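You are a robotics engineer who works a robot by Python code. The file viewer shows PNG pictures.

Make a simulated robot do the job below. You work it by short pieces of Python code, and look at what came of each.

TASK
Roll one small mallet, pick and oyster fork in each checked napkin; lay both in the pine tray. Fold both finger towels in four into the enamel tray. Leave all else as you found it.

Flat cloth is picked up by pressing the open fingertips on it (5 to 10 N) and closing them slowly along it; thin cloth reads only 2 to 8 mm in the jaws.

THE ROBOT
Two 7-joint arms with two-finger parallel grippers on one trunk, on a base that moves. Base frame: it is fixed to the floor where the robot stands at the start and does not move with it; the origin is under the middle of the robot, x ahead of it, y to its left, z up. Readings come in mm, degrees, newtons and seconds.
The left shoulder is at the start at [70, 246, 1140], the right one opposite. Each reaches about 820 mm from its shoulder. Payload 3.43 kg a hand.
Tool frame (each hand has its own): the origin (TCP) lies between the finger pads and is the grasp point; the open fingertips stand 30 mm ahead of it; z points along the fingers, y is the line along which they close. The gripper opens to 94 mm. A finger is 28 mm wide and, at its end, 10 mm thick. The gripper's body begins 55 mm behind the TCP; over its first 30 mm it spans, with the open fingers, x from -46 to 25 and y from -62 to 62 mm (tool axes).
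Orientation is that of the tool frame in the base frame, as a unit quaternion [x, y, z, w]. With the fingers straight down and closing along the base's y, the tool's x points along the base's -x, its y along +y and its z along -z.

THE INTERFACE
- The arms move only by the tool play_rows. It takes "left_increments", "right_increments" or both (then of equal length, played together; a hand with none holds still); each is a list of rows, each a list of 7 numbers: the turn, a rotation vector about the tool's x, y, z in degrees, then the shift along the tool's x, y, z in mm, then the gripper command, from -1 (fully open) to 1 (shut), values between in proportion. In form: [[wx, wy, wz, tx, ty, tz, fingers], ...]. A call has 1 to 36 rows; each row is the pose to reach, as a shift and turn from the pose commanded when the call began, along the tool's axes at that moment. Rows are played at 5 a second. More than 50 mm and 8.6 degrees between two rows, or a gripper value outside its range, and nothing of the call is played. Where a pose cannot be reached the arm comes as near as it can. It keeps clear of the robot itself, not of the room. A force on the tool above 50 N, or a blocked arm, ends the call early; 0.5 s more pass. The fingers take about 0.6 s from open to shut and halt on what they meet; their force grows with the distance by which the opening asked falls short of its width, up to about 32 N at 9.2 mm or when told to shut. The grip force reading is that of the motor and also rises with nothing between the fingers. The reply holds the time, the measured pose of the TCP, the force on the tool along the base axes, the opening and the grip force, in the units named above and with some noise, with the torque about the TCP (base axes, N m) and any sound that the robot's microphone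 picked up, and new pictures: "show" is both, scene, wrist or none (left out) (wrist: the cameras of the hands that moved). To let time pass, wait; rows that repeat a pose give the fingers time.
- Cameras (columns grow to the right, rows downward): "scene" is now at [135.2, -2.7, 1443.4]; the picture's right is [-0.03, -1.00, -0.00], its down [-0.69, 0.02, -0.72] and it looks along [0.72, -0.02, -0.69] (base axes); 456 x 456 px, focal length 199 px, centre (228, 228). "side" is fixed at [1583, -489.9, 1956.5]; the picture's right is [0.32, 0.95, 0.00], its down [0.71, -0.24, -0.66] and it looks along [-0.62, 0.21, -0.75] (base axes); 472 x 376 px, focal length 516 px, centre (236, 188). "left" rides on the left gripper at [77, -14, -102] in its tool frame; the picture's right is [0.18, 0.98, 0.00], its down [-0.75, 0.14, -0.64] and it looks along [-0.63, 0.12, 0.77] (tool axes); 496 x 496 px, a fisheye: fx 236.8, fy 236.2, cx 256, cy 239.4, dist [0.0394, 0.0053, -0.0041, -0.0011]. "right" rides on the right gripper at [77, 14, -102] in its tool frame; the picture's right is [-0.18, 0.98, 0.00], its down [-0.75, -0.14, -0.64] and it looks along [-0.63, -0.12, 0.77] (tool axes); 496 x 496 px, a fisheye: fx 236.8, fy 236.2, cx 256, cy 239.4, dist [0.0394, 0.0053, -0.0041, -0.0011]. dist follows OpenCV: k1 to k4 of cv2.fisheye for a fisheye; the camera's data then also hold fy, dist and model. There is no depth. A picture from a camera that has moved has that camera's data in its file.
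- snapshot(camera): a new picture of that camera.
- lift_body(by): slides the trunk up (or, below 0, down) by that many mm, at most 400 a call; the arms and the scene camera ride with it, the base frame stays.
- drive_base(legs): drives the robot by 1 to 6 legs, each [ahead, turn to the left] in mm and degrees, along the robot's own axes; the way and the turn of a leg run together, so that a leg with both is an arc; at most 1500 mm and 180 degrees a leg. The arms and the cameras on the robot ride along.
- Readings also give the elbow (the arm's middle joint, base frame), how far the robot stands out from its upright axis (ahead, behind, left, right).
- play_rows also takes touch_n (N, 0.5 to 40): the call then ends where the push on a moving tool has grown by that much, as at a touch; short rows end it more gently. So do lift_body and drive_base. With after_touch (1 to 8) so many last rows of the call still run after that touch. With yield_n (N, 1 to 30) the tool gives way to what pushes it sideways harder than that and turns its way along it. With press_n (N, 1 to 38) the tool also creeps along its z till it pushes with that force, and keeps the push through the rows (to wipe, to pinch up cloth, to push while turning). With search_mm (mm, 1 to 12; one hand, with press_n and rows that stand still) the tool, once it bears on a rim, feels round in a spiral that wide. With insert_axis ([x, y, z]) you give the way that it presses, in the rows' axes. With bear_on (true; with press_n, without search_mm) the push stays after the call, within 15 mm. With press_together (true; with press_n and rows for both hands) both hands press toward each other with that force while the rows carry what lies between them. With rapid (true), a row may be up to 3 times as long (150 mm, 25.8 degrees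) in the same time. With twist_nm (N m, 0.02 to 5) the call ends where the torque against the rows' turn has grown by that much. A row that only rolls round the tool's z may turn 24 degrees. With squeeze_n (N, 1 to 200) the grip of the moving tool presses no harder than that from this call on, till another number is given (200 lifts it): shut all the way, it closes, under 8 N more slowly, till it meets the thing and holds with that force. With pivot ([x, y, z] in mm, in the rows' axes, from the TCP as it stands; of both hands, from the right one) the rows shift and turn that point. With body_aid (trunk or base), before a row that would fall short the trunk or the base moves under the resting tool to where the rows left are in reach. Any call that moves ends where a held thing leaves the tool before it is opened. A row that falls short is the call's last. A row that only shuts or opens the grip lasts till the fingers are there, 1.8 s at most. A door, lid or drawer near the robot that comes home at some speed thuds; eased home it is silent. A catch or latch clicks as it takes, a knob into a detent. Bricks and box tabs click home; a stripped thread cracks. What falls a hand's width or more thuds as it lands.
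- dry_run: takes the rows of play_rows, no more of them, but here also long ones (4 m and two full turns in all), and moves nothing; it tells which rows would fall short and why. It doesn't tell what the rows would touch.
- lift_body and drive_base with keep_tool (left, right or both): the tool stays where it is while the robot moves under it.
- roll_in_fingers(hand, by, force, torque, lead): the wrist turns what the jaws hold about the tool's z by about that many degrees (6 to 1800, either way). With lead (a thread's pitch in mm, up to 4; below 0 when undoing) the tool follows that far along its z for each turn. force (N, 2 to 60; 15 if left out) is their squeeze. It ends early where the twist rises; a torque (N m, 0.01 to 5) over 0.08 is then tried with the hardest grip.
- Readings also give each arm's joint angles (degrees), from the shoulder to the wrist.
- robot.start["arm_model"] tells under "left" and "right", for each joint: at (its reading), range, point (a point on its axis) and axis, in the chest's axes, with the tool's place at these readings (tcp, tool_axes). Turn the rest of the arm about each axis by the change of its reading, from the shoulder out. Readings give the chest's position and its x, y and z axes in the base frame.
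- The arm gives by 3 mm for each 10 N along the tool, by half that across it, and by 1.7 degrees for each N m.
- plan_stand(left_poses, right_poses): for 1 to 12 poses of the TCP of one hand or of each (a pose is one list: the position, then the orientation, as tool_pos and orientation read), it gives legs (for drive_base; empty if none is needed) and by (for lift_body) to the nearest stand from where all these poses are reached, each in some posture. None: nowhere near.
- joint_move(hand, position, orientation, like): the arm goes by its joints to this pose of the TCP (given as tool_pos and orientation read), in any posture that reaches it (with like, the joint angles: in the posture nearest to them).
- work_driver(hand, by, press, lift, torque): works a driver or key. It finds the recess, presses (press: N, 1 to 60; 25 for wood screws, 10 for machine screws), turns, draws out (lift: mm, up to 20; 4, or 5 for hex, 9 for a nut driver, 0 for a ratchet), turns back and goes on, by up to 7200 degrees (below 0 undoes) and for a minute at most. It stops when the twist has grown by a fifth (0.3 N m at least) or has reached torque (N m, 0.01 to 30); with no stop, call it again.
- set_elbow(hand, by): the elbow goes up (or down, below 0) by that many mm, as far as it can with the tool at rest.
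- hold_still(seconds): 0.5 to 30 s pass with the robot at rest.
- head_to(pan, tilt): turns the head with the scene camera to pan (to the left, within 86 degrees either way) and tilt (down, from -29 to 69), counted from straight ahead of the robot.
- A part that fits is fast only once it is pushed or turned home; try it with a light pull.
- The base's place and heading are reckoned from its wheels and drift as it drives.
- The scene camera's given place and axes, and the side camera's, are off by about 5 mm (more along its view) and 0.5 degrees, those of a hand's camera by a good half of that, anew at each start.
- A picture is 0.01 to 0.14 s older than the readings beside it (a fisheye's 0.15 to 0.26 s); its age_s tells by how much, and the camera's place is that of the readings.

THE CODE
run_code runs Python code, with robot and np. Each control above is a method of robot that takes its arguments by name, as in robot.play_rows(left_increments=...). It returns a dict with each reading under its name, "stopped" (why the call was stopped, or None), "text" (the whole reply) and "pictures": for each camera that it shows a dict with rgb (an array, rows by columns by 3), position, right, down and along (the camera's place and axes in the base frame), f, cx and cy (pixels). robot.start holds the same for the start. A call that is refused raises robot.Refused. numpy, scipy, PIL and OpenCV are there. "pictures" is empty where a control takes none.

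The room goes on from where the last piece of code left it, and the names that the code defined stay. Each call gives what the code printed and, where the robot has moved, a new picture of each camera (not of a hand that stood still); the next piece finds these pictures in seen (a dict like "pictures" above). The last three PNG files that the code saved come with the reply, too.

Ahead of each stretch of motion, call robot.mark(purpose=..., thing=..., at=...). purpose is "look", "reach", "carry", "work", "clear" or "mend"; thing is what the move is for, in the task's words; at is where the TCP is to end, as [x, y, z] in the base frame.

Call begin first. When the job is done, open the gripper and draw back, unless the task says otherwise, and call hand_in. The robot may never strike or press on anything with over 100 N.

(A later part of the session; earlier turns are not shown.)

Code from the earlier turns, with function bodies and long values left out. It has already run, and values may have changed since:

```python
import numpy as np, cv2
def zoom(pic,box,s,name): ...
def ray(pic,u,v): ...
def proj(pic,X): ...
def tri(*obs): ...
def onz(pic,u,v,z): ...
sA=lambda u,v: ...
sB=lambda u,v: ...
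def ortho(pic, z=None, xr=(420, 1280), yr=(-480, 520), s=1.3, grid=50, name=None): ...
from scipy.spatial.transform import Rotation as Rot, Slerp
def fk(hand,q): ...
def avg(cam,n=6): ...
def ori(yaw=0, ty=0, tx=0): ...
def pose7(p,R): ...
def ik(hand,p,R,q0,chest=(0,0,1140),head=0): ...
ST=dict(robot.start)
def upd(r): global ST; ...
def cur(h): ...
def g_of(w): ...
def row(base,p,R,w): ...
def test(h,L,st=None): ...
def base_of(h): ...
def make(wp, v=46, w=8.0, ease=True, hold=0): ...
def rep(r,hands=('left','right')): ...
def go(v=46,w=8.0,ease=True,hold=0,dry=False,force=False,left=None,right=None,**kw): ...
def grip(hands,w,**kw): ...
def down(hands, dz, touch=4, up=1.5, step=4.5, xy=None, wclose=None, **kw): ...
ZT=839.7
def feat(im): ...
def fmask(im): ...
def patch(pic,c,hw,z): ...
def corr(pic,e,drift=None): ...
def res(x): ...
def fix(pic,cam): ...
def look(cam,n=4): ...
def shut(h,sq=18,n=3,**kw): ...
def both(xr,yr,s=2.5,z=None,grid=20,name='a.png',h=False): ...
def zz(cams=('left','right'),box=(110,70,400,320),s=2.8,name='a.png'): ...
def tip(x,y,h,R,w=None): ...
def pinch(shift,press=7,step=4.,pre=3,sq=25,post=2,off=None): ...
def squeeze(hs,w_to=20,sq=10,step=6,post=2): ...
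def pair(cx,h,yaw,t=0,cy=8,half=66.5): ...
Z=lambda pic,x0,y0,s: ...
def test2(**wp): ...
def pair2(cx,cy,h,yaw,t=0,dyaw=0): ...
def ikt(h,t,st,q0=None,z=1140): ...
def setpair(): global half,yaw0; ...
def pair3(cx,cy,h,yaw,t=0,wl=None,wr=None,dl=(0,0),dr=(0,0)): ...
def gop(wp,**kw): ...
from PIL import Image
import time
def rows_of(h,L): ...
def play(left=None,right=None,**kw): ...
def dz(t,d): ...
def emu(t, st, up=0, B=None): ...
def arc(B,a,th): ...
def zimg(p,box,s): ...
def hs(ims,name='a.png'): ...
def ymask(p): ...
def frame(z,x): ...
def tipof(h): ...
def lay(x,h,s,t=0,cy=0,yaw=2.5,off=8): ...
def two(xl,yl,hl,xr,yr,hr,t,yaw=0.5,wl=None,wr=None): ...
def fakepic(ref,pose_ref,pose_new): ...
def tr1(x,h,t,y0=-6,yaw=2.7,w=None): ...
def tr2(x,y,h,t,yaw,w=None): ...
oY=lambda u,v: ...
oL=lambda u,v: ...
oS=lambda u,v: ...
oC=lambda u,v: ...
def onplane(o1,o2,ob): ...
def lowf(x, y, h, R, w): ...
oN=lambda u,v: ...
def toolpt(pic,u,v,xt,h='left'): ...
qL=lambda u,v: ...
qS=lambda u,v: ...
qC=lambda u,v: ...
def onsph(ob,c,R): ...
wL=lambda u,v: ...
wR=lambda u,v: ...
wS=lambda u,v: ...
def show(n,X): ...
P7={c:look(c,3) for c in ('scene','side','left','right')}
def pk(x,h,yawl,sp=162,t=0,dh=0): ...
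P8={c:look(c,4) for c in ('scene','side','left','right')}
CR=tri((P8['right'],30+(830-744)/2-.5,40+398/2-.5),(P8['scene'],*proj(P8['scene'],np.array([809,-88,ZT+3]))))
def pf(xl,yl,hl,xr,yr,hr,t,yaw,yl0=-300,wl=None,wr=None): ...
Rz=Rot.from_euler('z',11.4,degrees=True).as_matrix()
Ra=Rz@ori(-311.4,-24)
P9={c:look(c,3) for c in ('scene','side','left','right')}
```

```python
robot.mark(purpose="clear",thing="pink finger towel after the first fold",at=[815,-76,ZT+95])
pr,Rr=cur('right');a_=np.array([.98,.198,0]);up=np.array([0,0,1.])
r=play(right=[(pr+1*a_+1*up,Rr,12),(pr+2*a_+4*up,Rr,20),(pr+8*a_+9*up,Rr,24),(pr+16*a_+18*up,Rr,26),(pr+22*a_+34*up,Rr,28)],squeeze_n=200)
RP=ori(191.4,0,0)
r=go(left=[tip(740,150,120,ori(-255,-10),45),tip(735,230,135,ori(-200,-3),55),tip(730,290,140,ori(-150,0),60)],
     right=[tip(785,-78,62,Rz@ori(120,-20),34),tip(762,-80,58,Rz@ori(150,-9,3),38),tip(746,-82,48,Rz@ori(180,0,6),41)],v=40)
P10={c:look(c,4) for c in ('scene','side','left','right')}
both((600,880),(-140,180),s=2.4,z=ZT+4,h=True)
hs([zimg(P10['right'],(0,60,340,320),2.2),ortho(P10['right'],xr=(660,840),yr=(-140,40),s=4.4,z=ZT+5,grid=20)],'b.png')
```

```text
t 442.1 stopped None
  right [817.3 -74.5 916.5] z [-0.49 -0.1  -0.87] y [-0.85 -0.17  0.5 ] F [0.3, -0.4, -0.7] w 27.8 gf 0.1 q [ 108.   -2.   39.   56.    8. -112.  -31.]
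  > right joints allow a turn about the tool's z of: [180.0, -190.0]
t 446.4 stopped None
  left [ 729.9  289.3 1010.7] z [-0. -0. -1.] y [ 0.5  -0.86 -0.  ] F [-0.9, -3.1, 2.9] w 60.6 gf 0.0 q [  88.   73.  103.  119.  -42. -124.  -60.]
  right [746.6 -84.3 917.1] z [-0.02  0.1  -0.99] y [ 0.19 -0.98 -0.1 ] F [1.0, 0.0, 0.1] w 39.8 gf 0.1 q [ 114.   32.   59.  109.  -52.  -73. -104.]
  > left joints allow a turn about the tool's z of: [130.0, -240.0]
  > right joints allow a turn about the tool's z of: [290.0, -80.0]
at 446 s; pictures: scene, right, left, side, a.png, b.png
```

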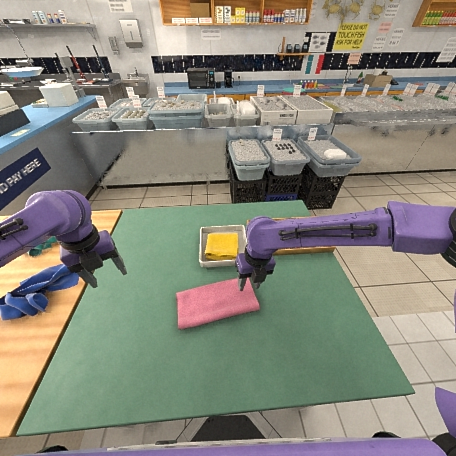

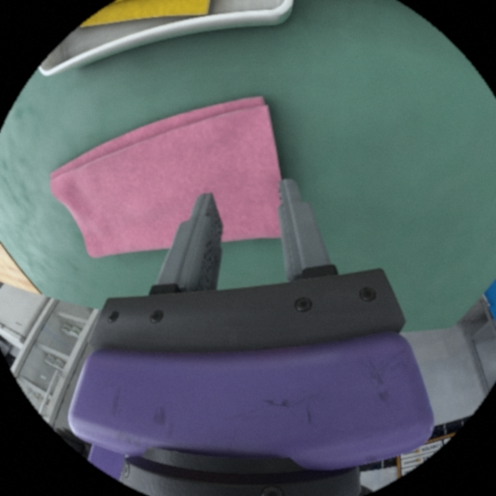

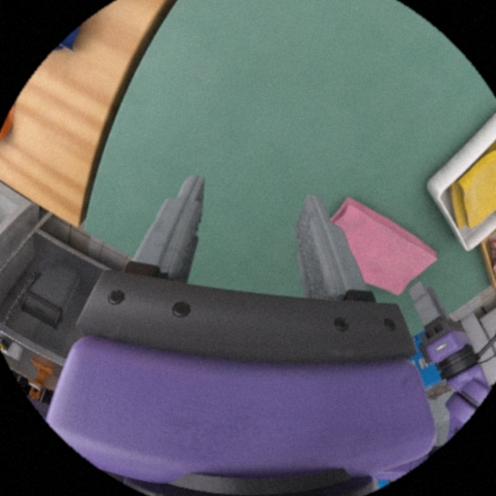

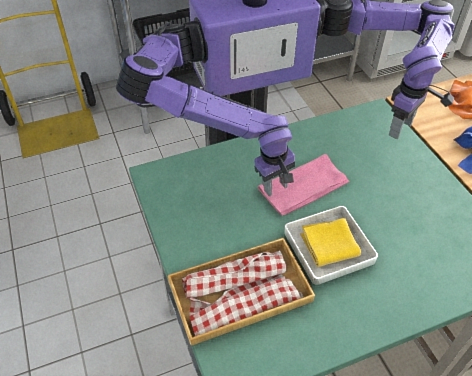

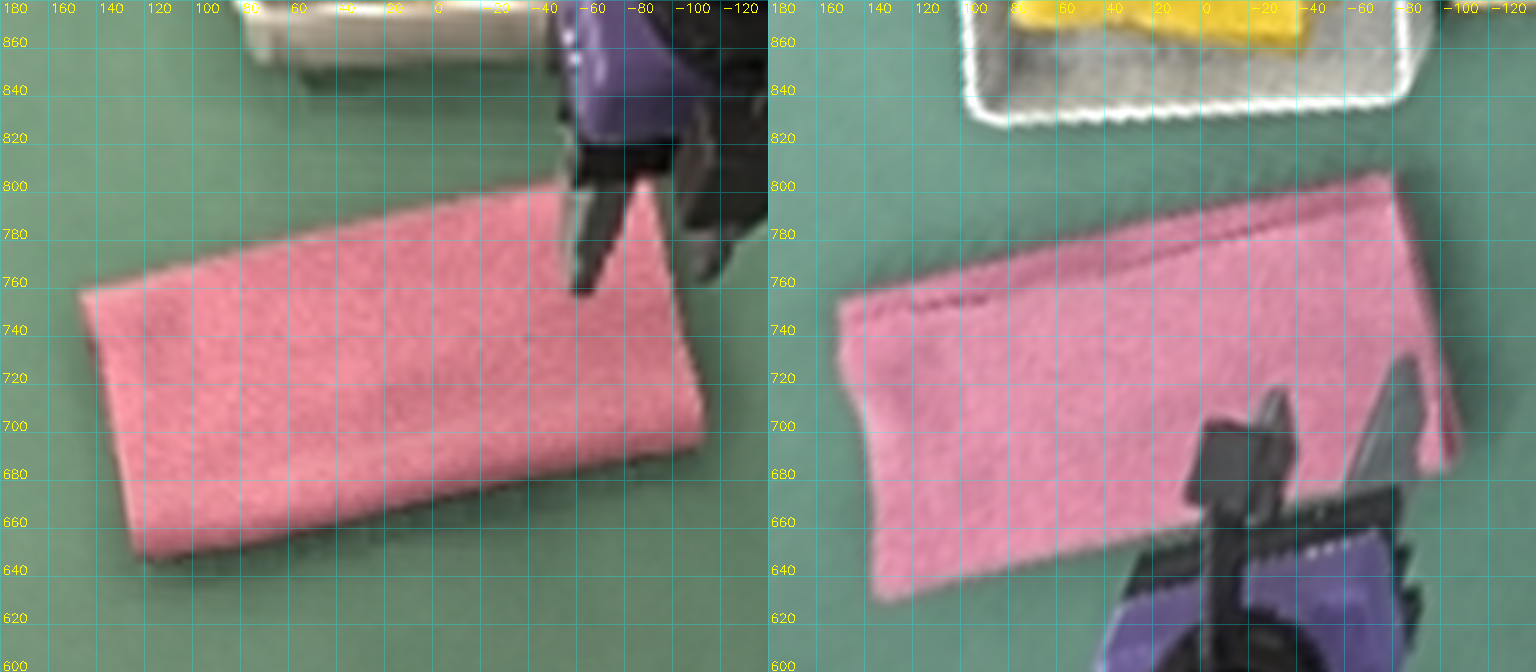

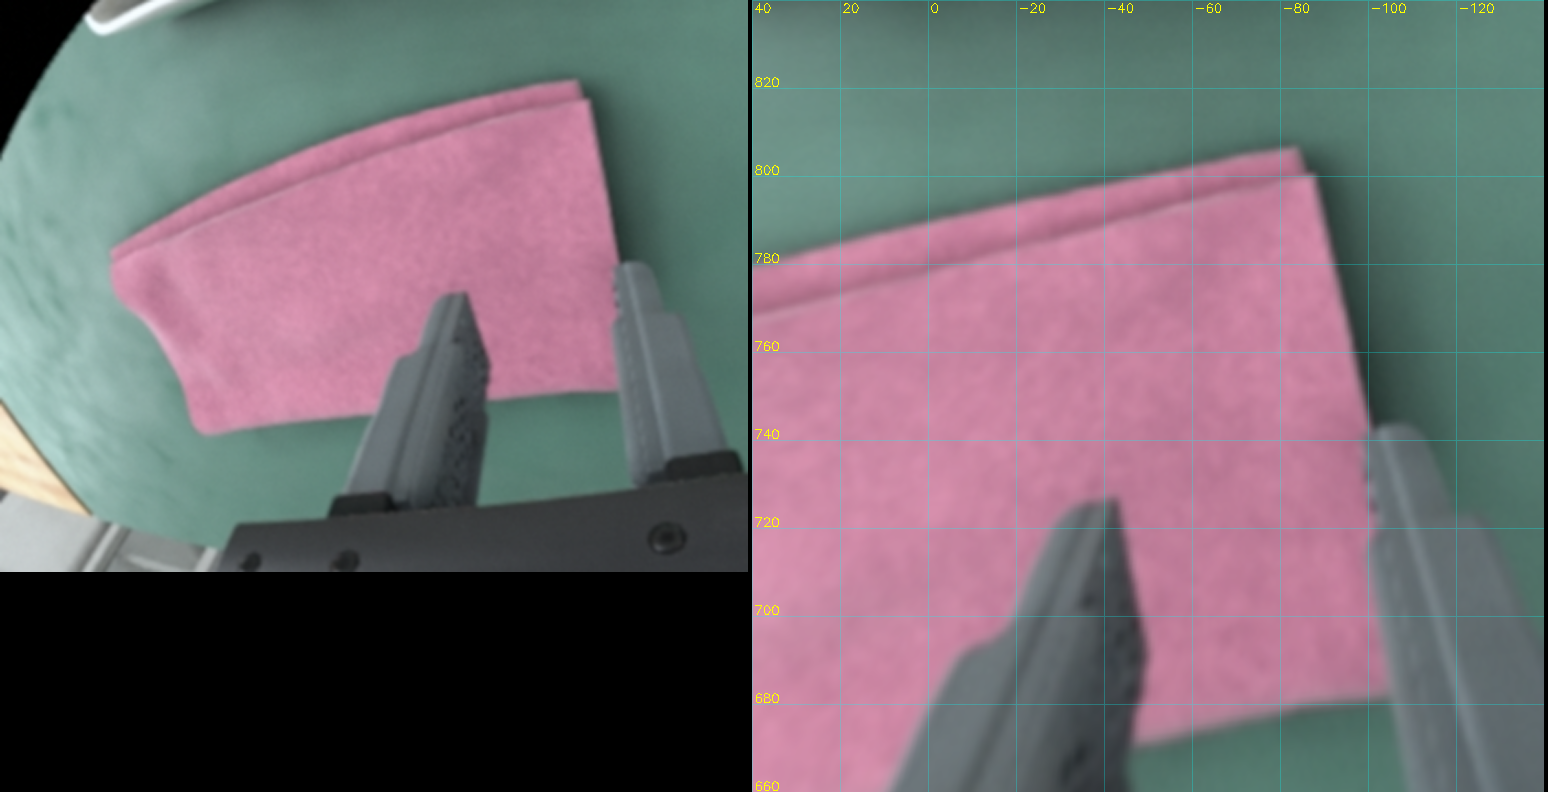

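```python
robot.mark(purpose="reach",thing="end of the half-folded pink finger towel",at=[740,-74,876])
Rz=Rot.from_euler('z',13,degrees=True).as_matrix()
RT=Rz@ori(180,0,9.5)
r=go(right=[tip(742,-83.5,22,RT,41),tip(742,-83.5,9,RT,41)],v=16,touch_n=5)
p0_=look('right',2)
r=pinch({'right':(-.225*14,.974*14)},press=8,step=4,pre=4)
p=look('right',4)
hs([zimg(p0_,(160,80,380,300),2.6),zimg(p,(60,80,380,300),3)])
```

```text
t 448.4 stopped None
  right [743.  -88.5 878.9] z [-0.03  0.16 -0.99] y [ 0.22 -0.96 -0.16] F [-0.6, -0.1, 0.7] w 39.7 gf 0.1 q [ 109.   34.   57.  110.  -57.  -66. -108.]
  > right joints allow a turn about the tool's z of: [320.0, -70.0]
t 452.4 stopped None
  right [739.7 -73.9 875.9] z [-0.04  0.16 -0.99] y [ 0.22 -0.96 -0.17] F [-1.2, -2.4, 9.6] w 8.3 gf 22.9 q [ 108.   31.   57.  109.  -57.  -65. -107.]
  > right joints allow a turn about the tool's z of: [300.0, -70.0]
at 452 s; pictures: scene, right, side, a.png
```

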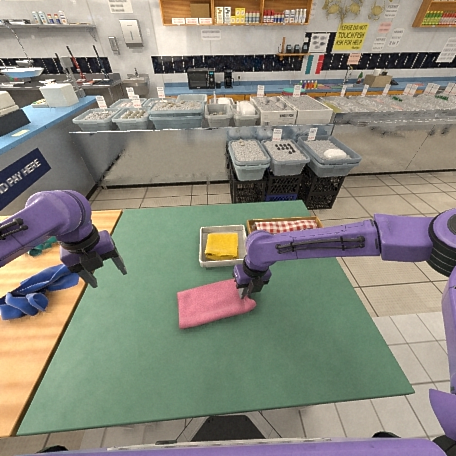

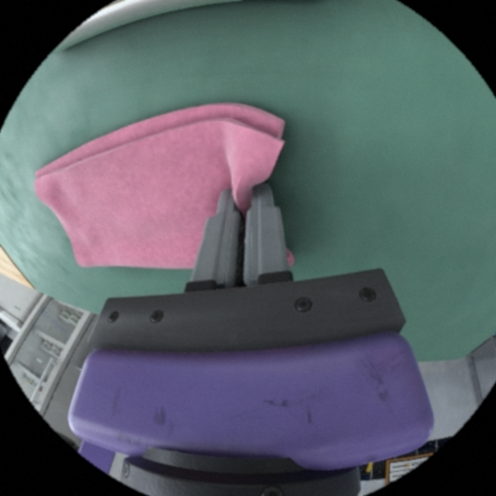

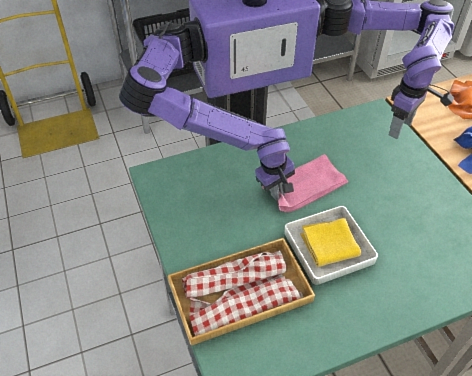

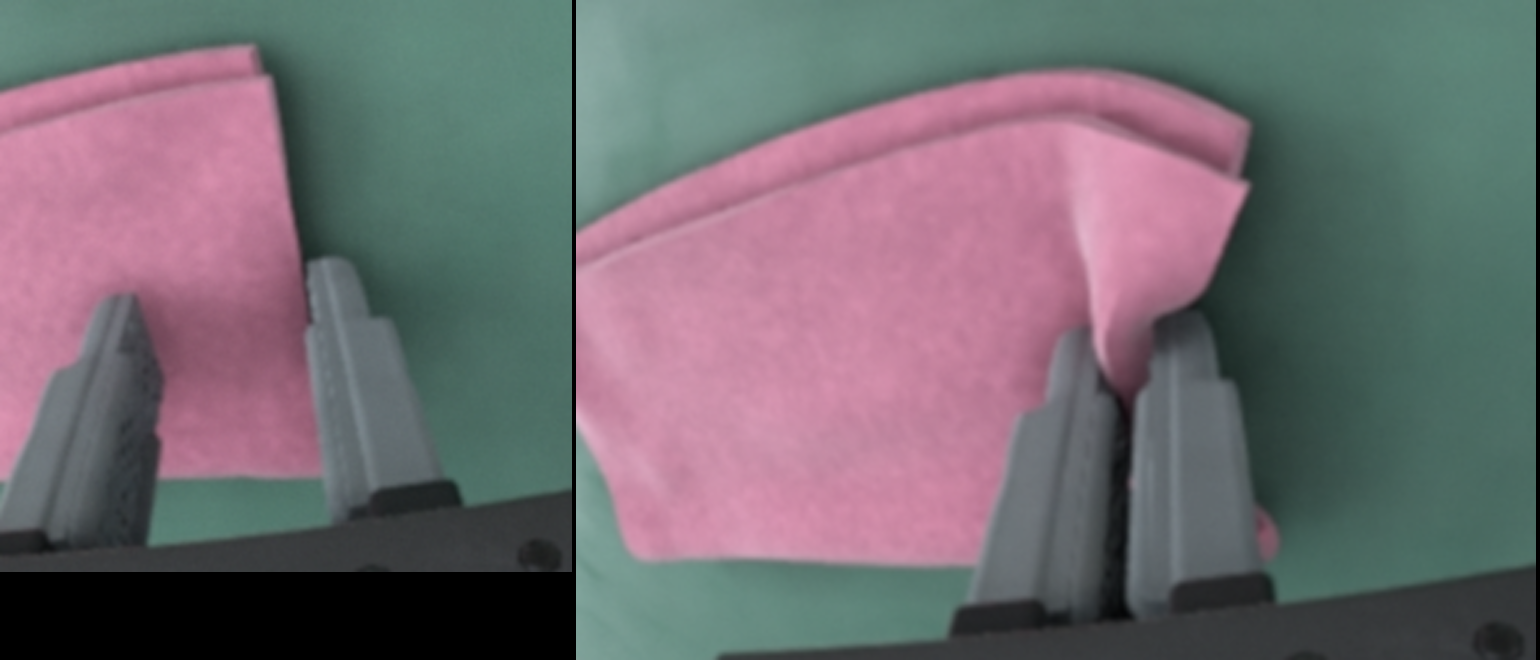

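```python
robot.mark(purpose="carry",thing="half-folded pink finger towel to the enamel tray",at=[830,-9,ZT+292])
n_=np.array([-.225,.974]);c0=np.array([738.5,-69])
def al(s,h,R): q=c0+s*n_;return tip(q[0],q[1],h,R)
r=go(right=[al(10,45,Rz@ori(180,0,6)),al(55,125,Rz@ori(180)),al(100,205,ori(184)),tip(765,25,255,ori(142)),tip(830,-9,262,ori(92.7))],v=34,w=7)
time.sleep(2)
P11={c:look(c,3) for c in ('scene','side','left','right')}
hs([zimg(P11['scene'],(170,175,290,315),5),zimg(P11['side'],(250,100,370,240),5)])
hs([zimg(P11['left'],(340,120,496,320),3.5),zimg(P11['right'],(150,60,350,260),3.5)],'b.png')
```

```text
t 457.3 stopped None
  right [ 830.3   -8.  1127.2] z [-0. -0. -1.] y [-1.   -0.05  0.  ] F [-1.1, 0.8, -0.7] w 7.0 gf 27.0 q [140.  -2.  43.  68.   4. -97. -22.]
  > right joints allow a turn about the tool's z of: [90.0, -210.0]
at 458 s; pictures: scene, right, side, a.png, b.png
```

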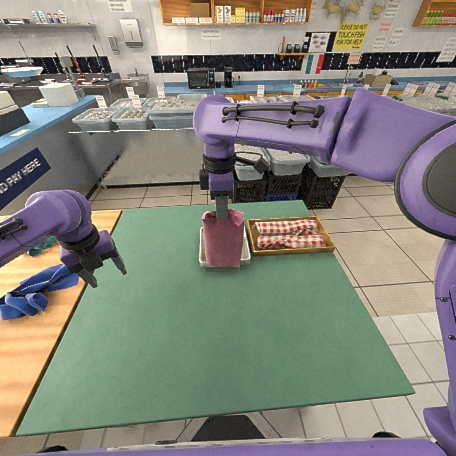

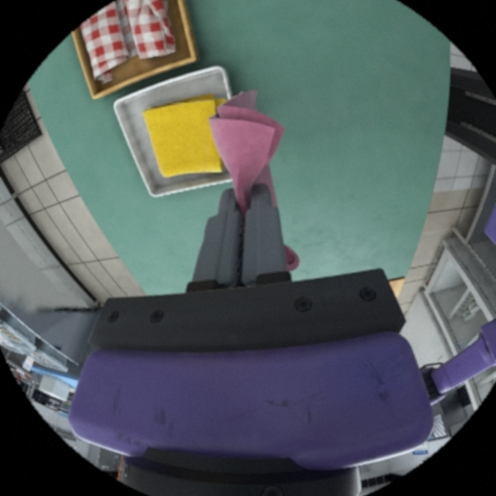

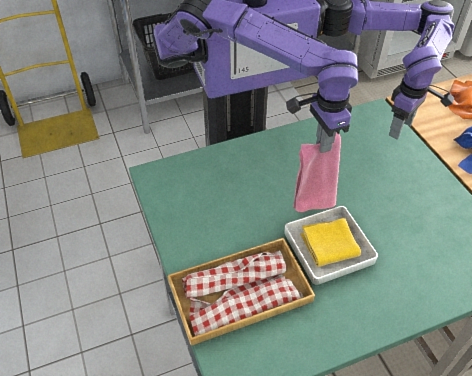

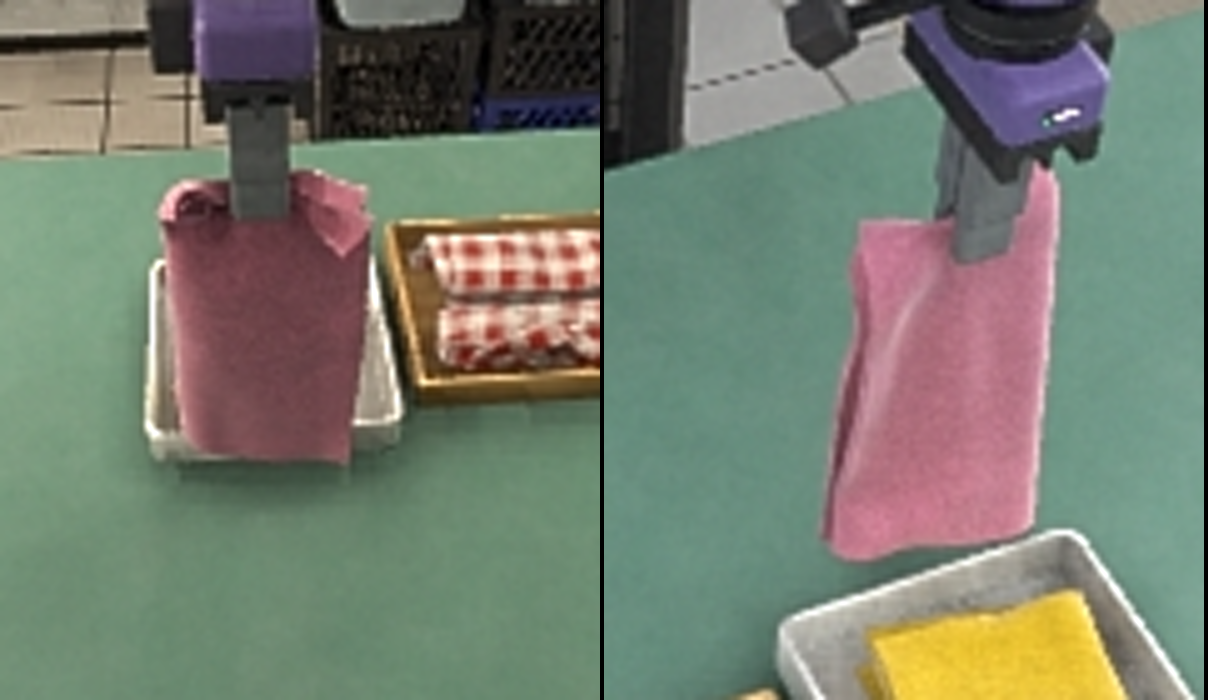

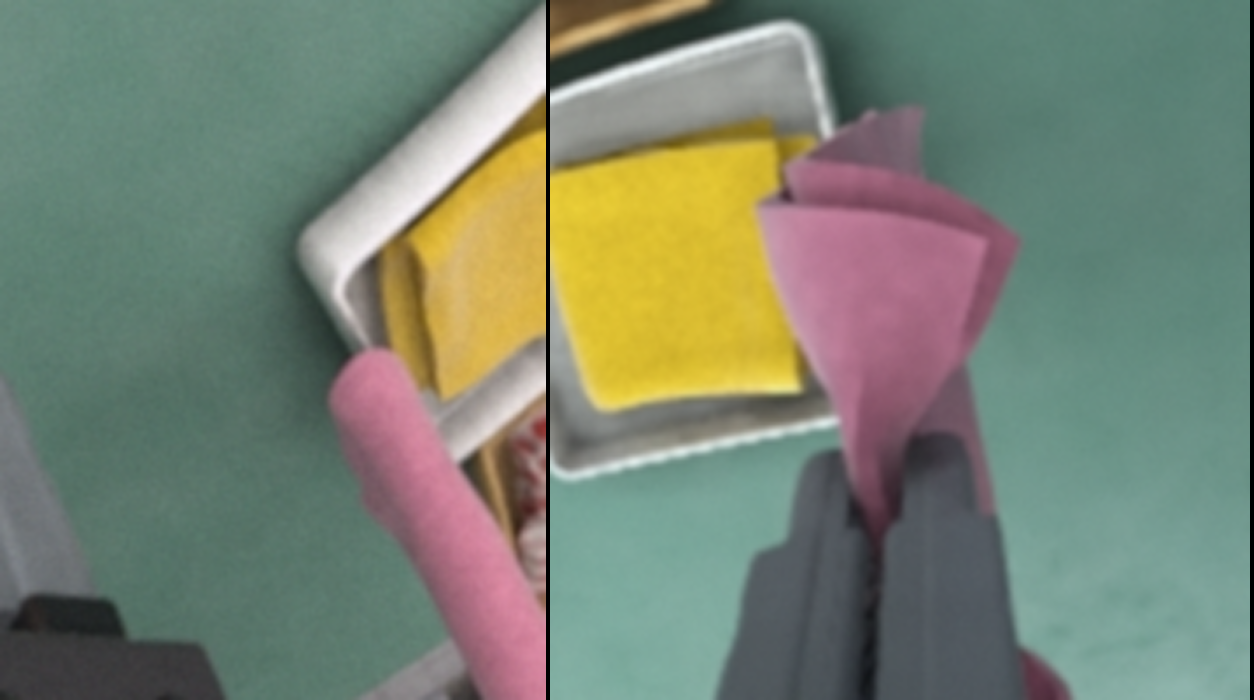

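```python
eC=lambda u,v:(P11['scene'],170+u/5-.5,175+v/5-.5)
eS=lambda u,v:(P11['side'],250+(u-604)/5-.5,100+v/5-.5)
eR=lambda u,v:(P11['right'],150+(u-550)/3.5-.5,60+v/3.5-.5)
eL=lambda u,v:(P11['left'],340+u/3.5-.5,120+v/3.5-.5)
print('near layer corner',tri(eC(348,463),eR(920,107)),tri(eC(348,463),eS(823,540)))
print('far layer corner',tri(eS(835,556),eR(872,113)))
print('crease corner',tri(eC(185,447),eS(1032,528)),tri(eL(372,352),eS(1032,528)),tipof('right'))
print('yellow top near-left',tri(eL(410,238),eR(800,390)),'near-right',tri(eL(442,396),eR(775,140)))
print('yellow far-left',tri(eR(603,408),(P7['left'],*proj(P7['left'],np.array([1000,58,ZT+22])))))
Image.fromarray(np.hstack([ortho(P11['right'],xr=(830,1060),yr=(-120,100),s=3,z=ZT+22,grid=20),ortho(P10['side'],xr=(830,1060),yr=(-120,100),s=3,z=ZT+22,grid=20)])).save('a.png')
```

```text
near layer corner (array([818.6, -59.6, 883.7]), [0.0, 0.0]) (array([820.4, -57.6, 882.4]), [2.2, 2.2])
far layer corner (array([837.6, -58.5, 889.9]), [2.0, 2.0])
crease corner (array([843.8,  53.3, 874.7]), [4.1, 4.1]) (array([850.6,  47.9, 891.8]), [4.8, 4.8]) [ 830.25861146   -8.04342797 1097.20005998]
yellow top near-left (array([889.6,  59.1, 871.6]), [1.0, 1.0]) near-right (array([879.1, -54.4, 867.8]), [0.0, 0.0])
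yellow far-left (array([994.6,  55.8, 864.5]), [3.5, 3.5])
at 458 s; pictures: a.png
```

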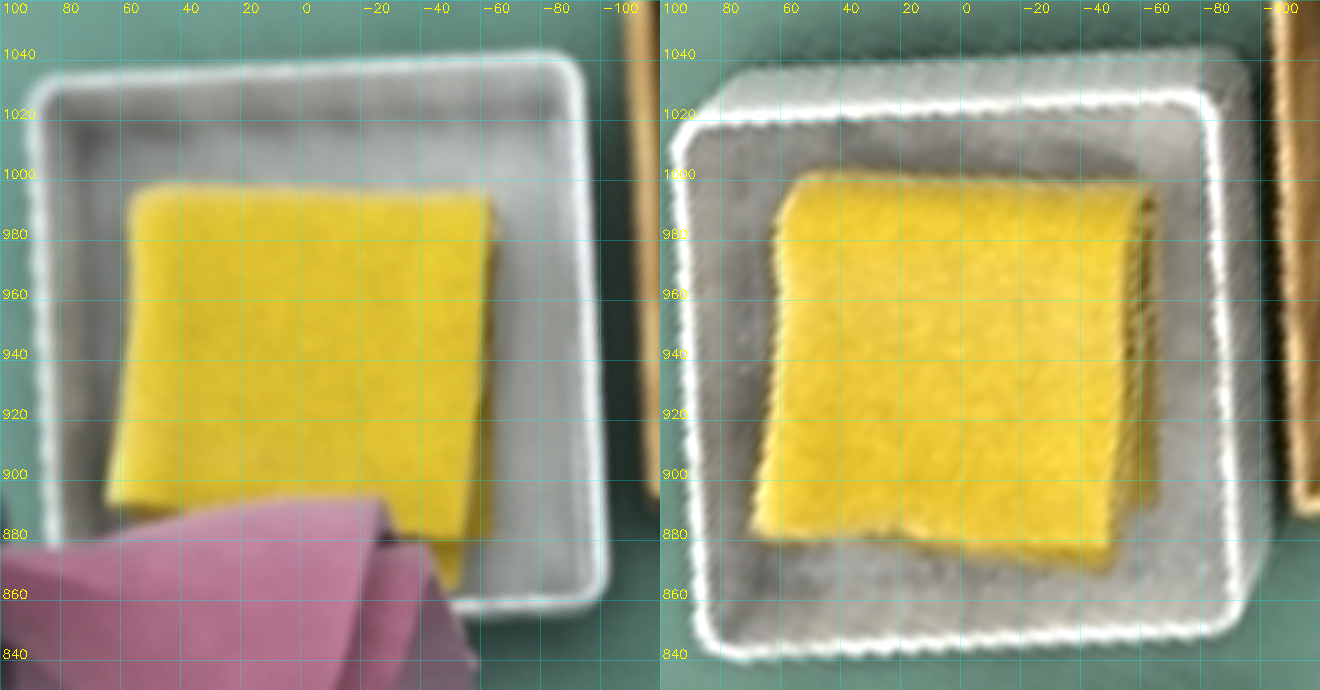

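```python
robot.mark(purpose="carry",thing="half-folded pink finger towel into the enamel tray",at=[994,-4,ZT+151])
r=go(right=[tr2(832,-5,250,0,1),tr2(854,-4,240,1,0),tr2(908,-3,219,8,-1),tr2(965,-3,171,19,-1),tr2(1008,-4,126,28,-1)],v=22)
P12={c:look(c,3) for c in ('scene','side','left','right')}
hs([zimg(P12['scene'],(170,175,290,295),5),zimg(P12['side'],(270,170,390,290),5)])
hs([zimg(P12['right'],(180,40,496,300),2.7),ortho(P12['right'],xr=(830,1060),yr=(-120,100),s=3,z=ZT+32,grid=20)],'b.png')
```

```text
t 460.5 stopped None
  right [993.5  -4.2 992.1] z [ 0.47 -0.01 -0.89] y [-0.88  0.02 -0.47] F [-1.3, 1.1, -0.5] w 6.7 gf 26.2 q [118. -15.  26.  49. -22. -56. -31.]
  > right joints allow a turn about the tool's z of: [70.0, -150.0]
at 461 s; pictures: scene, right, side, a.png, b.png
```

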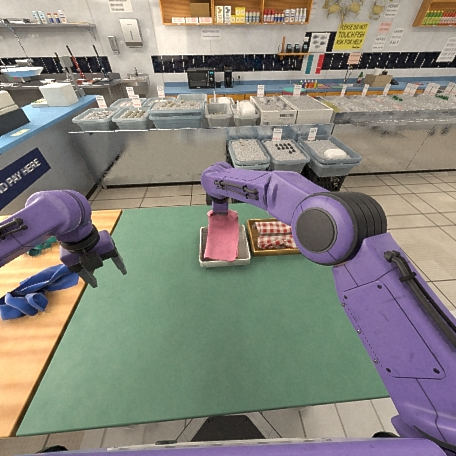

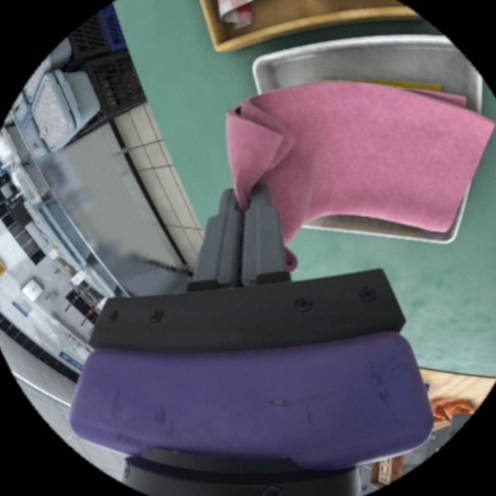

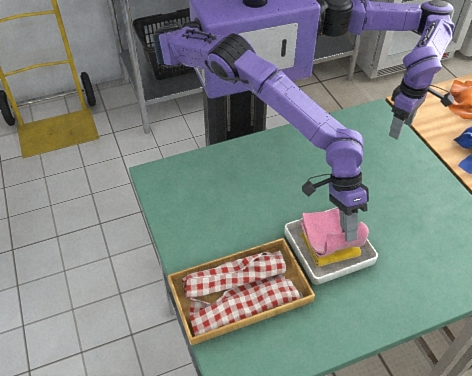

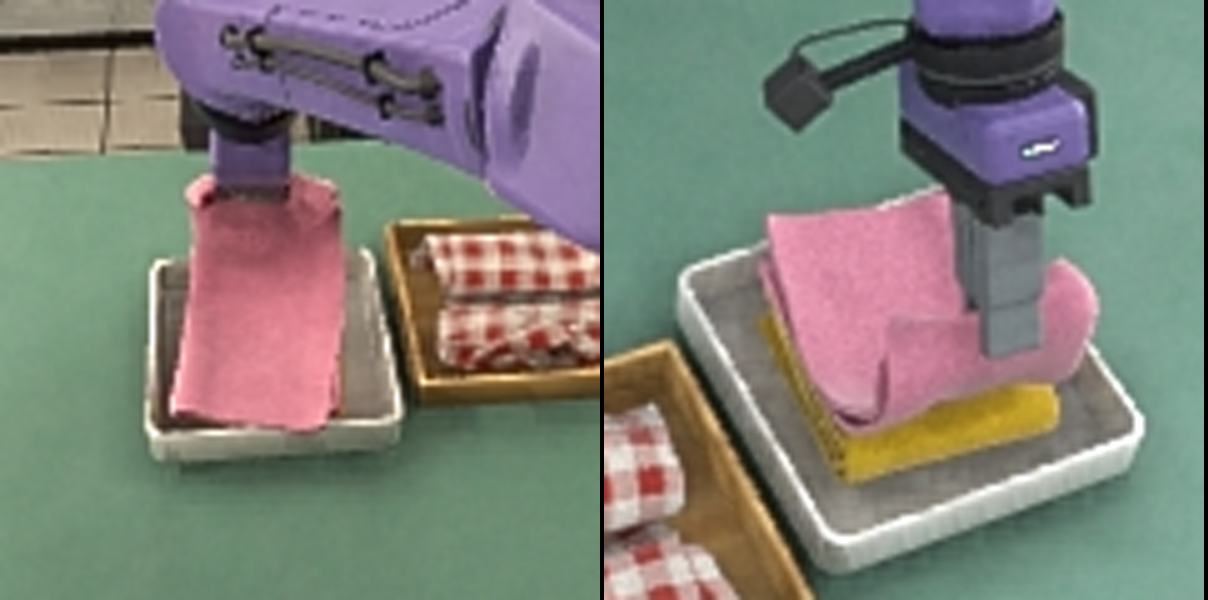

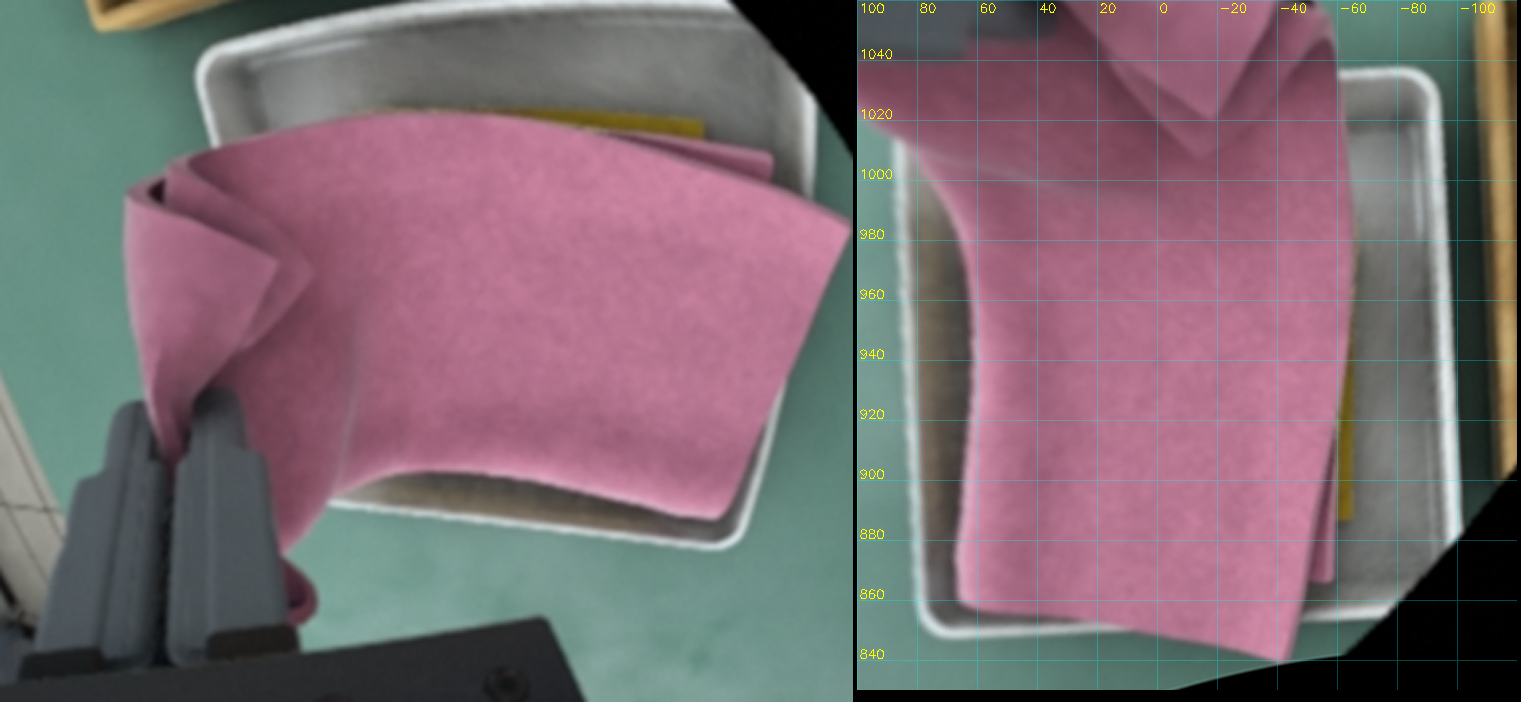

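```python
r=go(right=[tr2(1020,-6,131,28,0),tr2(1030,-7,136,30,1)],v=10)
P12={c:look(c,3) for c in ('scene','side','left','right')}
hs([zimg(P12['scene'],(170,175,290,295),5),zimg(P12['side'],(270,170,390,290),5)])
hs([zimg(P12['right'],(180,40,496,300),2.7),ortho(P12['right'],xr=(830,1060),yr=(-120,100),s=3,z=ZT+32,grid=20)],'b.png')
```

```text
t 461.7 stopped None
  right [1014.8   -6.7 1001.2] z [ 0.5   0.01 -0.87] y [-0.87 -0.02 -0.5 ] F [-1.3, 1.3, -0.7] w 6.7 gf 26.1 q [115. -15.  27.  43. -23. -57. -36.]
  > right joints allow a turn about the tool's z of: [110.0, -150.0]
at 462 s; pictures: scene, right, side, a.png, b.png
```

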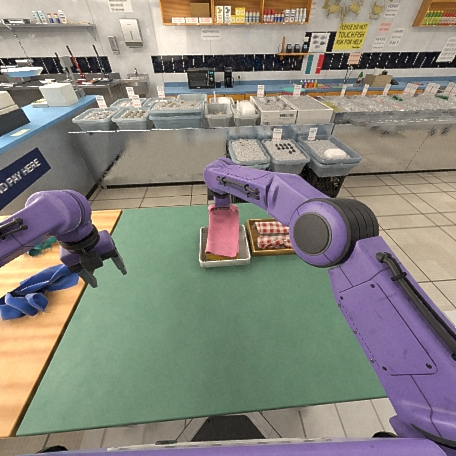

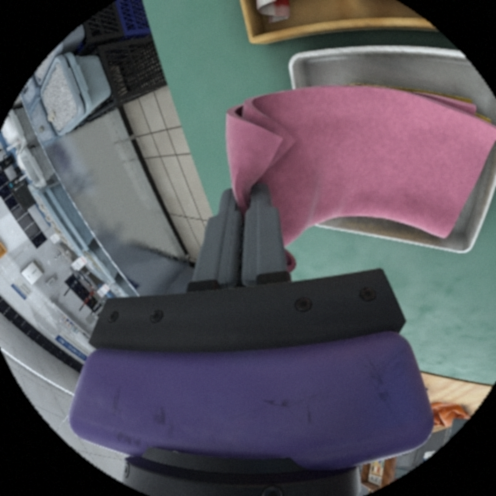

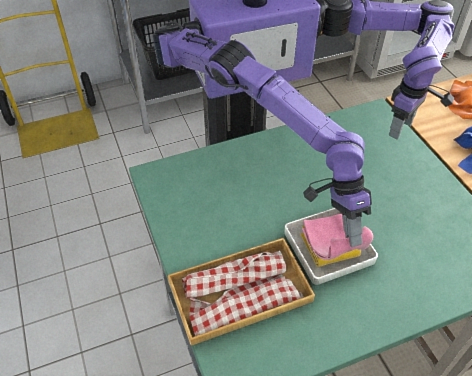

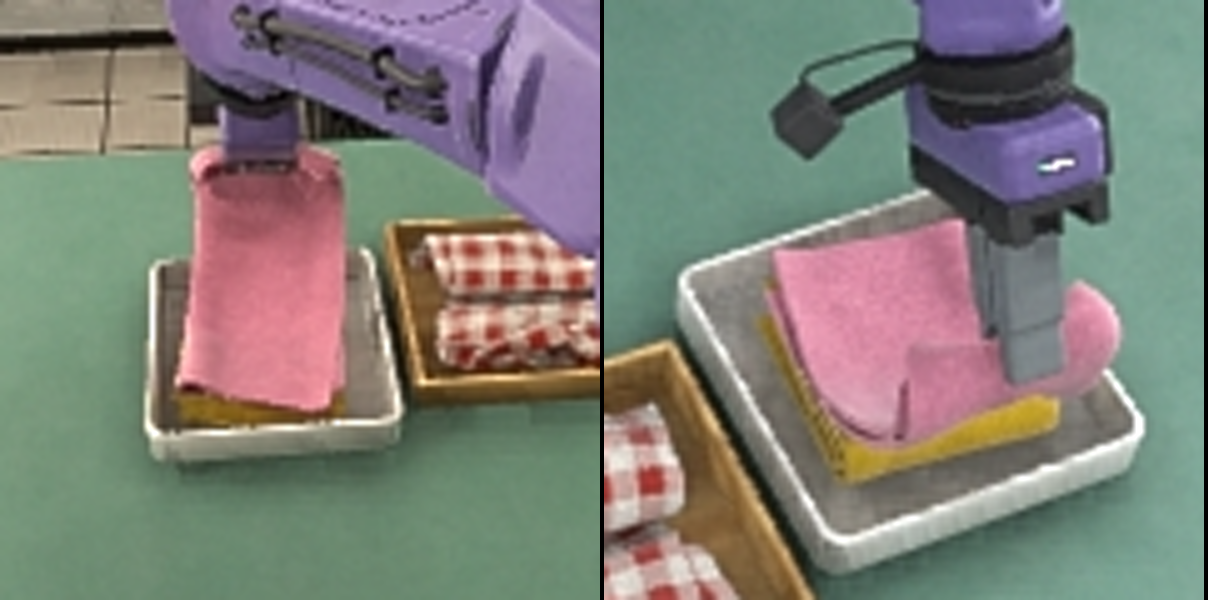

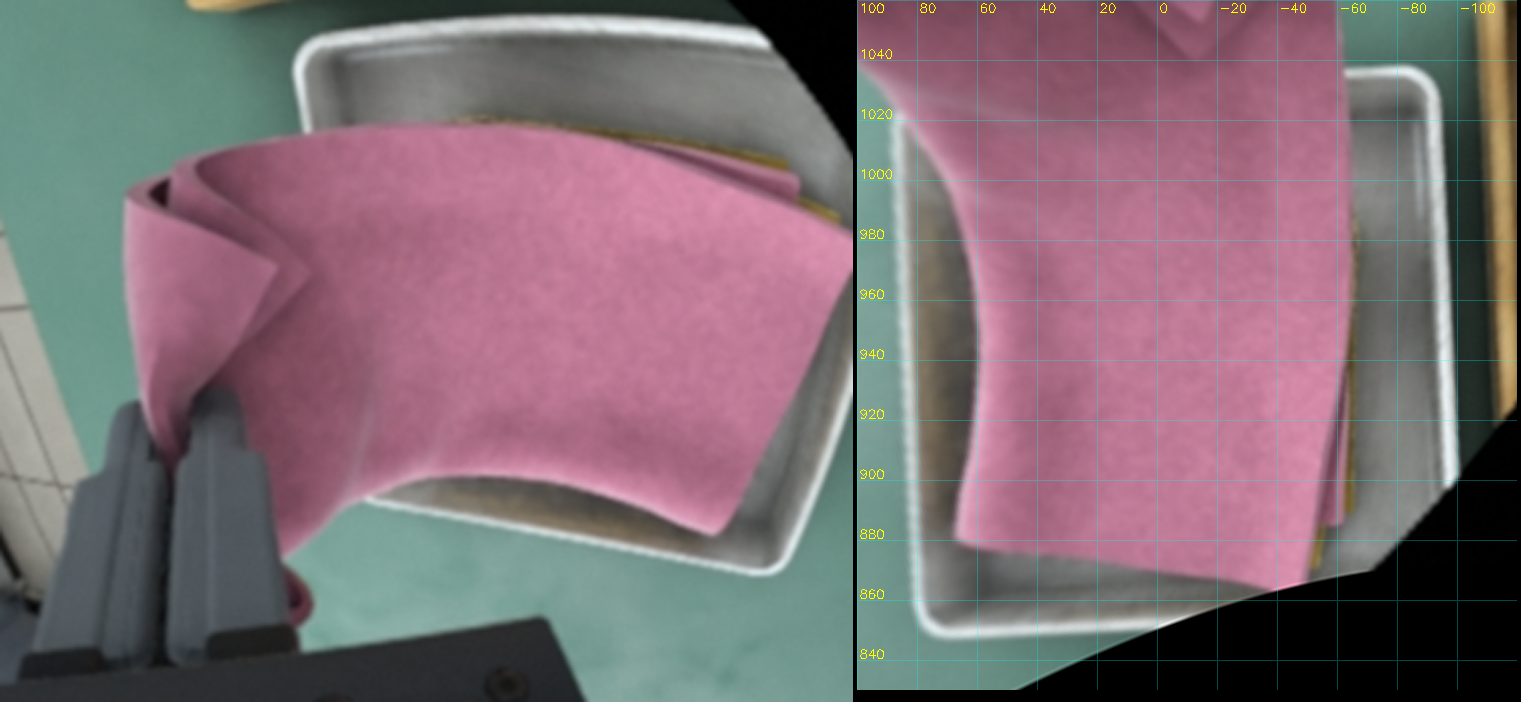

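```python
fC=lambda u,v:(P12['scene'],170+u/5-.5,175+v/5-.5)
fS=lambda u,v:(P12['side'],270+(u-604)/5-.5,170+v/5-.5)
fR=lambda u,v:(P12['right'],180+u/2.7-.5,40+v/2.7-.5)
print('upper corner',tri(fC(328,411),fS(775,250)))
print('lower corner',tri(fC(344,388),fR(798,180)),tri(fC(344,388),fS(766,286)))
print('crease corner',tri(fC(178,385),fR(718,535)))
hs([zimg(P12['side'],(290,205,350,275),12),zimg(P12['scene'],(195,225,255,272),12)])
```

```text
upper corner (array([865.2, -47. , 880.7]), [2.3, 2.3])
lower corner (array([887.2, -61.7, 876.9]), [0.3, 0.3]) (array([885.1, -60.2, 880.3]), [1.6, 1.6])
crease corner (array([884.9,  54.8, 888.2]), [0.3, 0.3])
at 462 s; pictures: a.png
```

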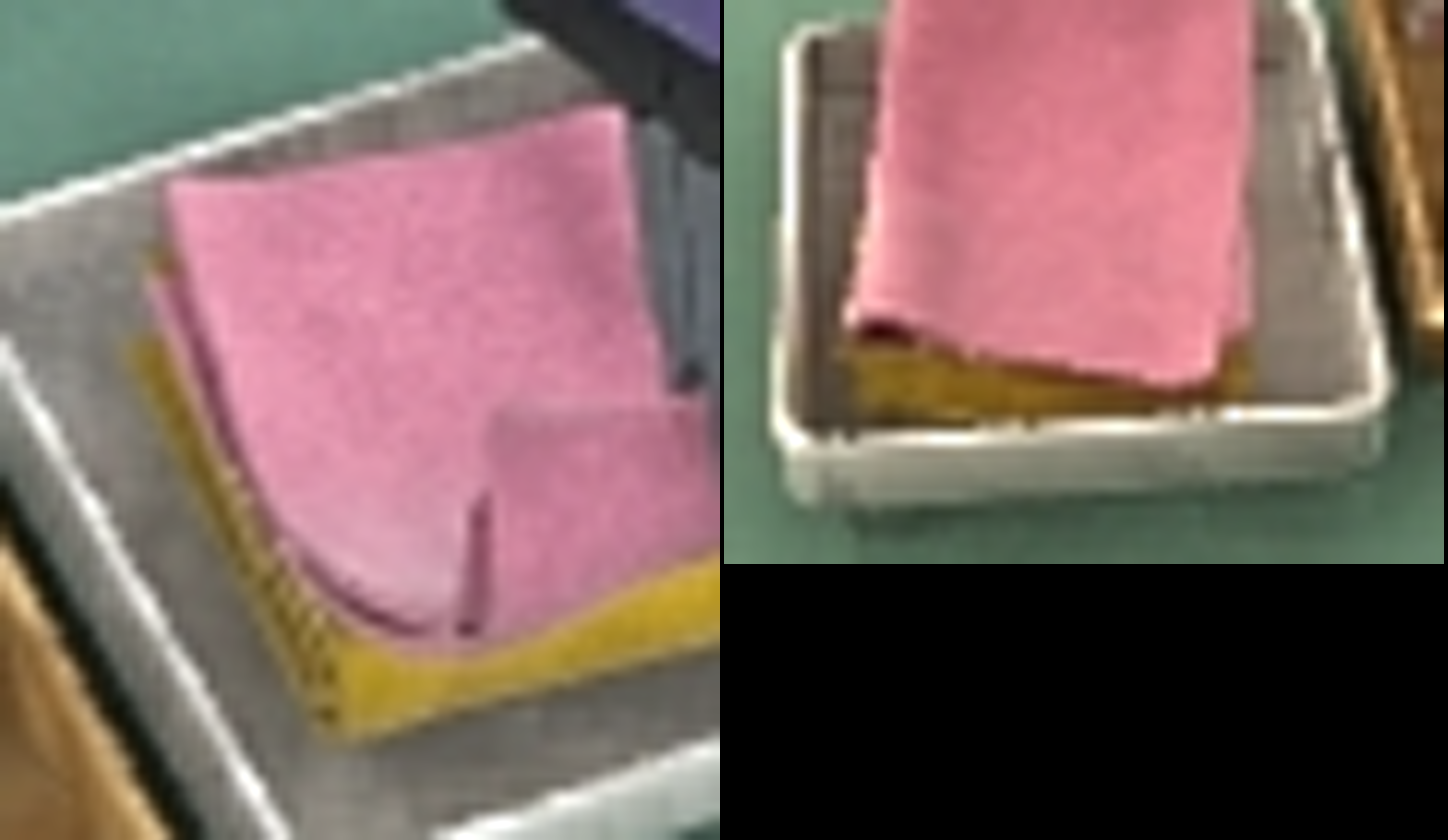

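```python
robot.mark(purpose="work",thing="second fold of the pink finger towel in the enamel tray",at=[890,0,ZT+80])
r=go(right=[tr2(992,-5,122,30,-.5),tr2(950,-2,99,30,-2),tr2(918,0,72,30,-3),tr2(905,0,55,30,-3.5)],v=18)
P13={c:look(c,3) for c in ('scene','side','left','right')}
hs([zimg(P13['left'],(400,140,496,260),5),zimg(P13['side'],(280,190,385,290),6)])
hs([zimg(P13['right'],(100,20,400,300),2.7),ortho(P13['right'],xr=(830,1060),yr=(-120,100),s=3,z=ZT+42,grid=20)],'b.png')
```

```text
t 464.1 stopped None
  right [8.906e+02 5.000e-01 9.210e+02] z [ 0.5  -0.03 -0.87] y [-0.86  0.04 -0.5 ] F [-0.8, 1.8, -0.2] w 6.7 gf 26.0 q [129. -13.  30.  85. -55. -38.   1.]
  > right joints allow a turn about the tool's z of: [20.0, -180.0]
at 464 s; pictures: scene, right, side, a.png, b.png
```

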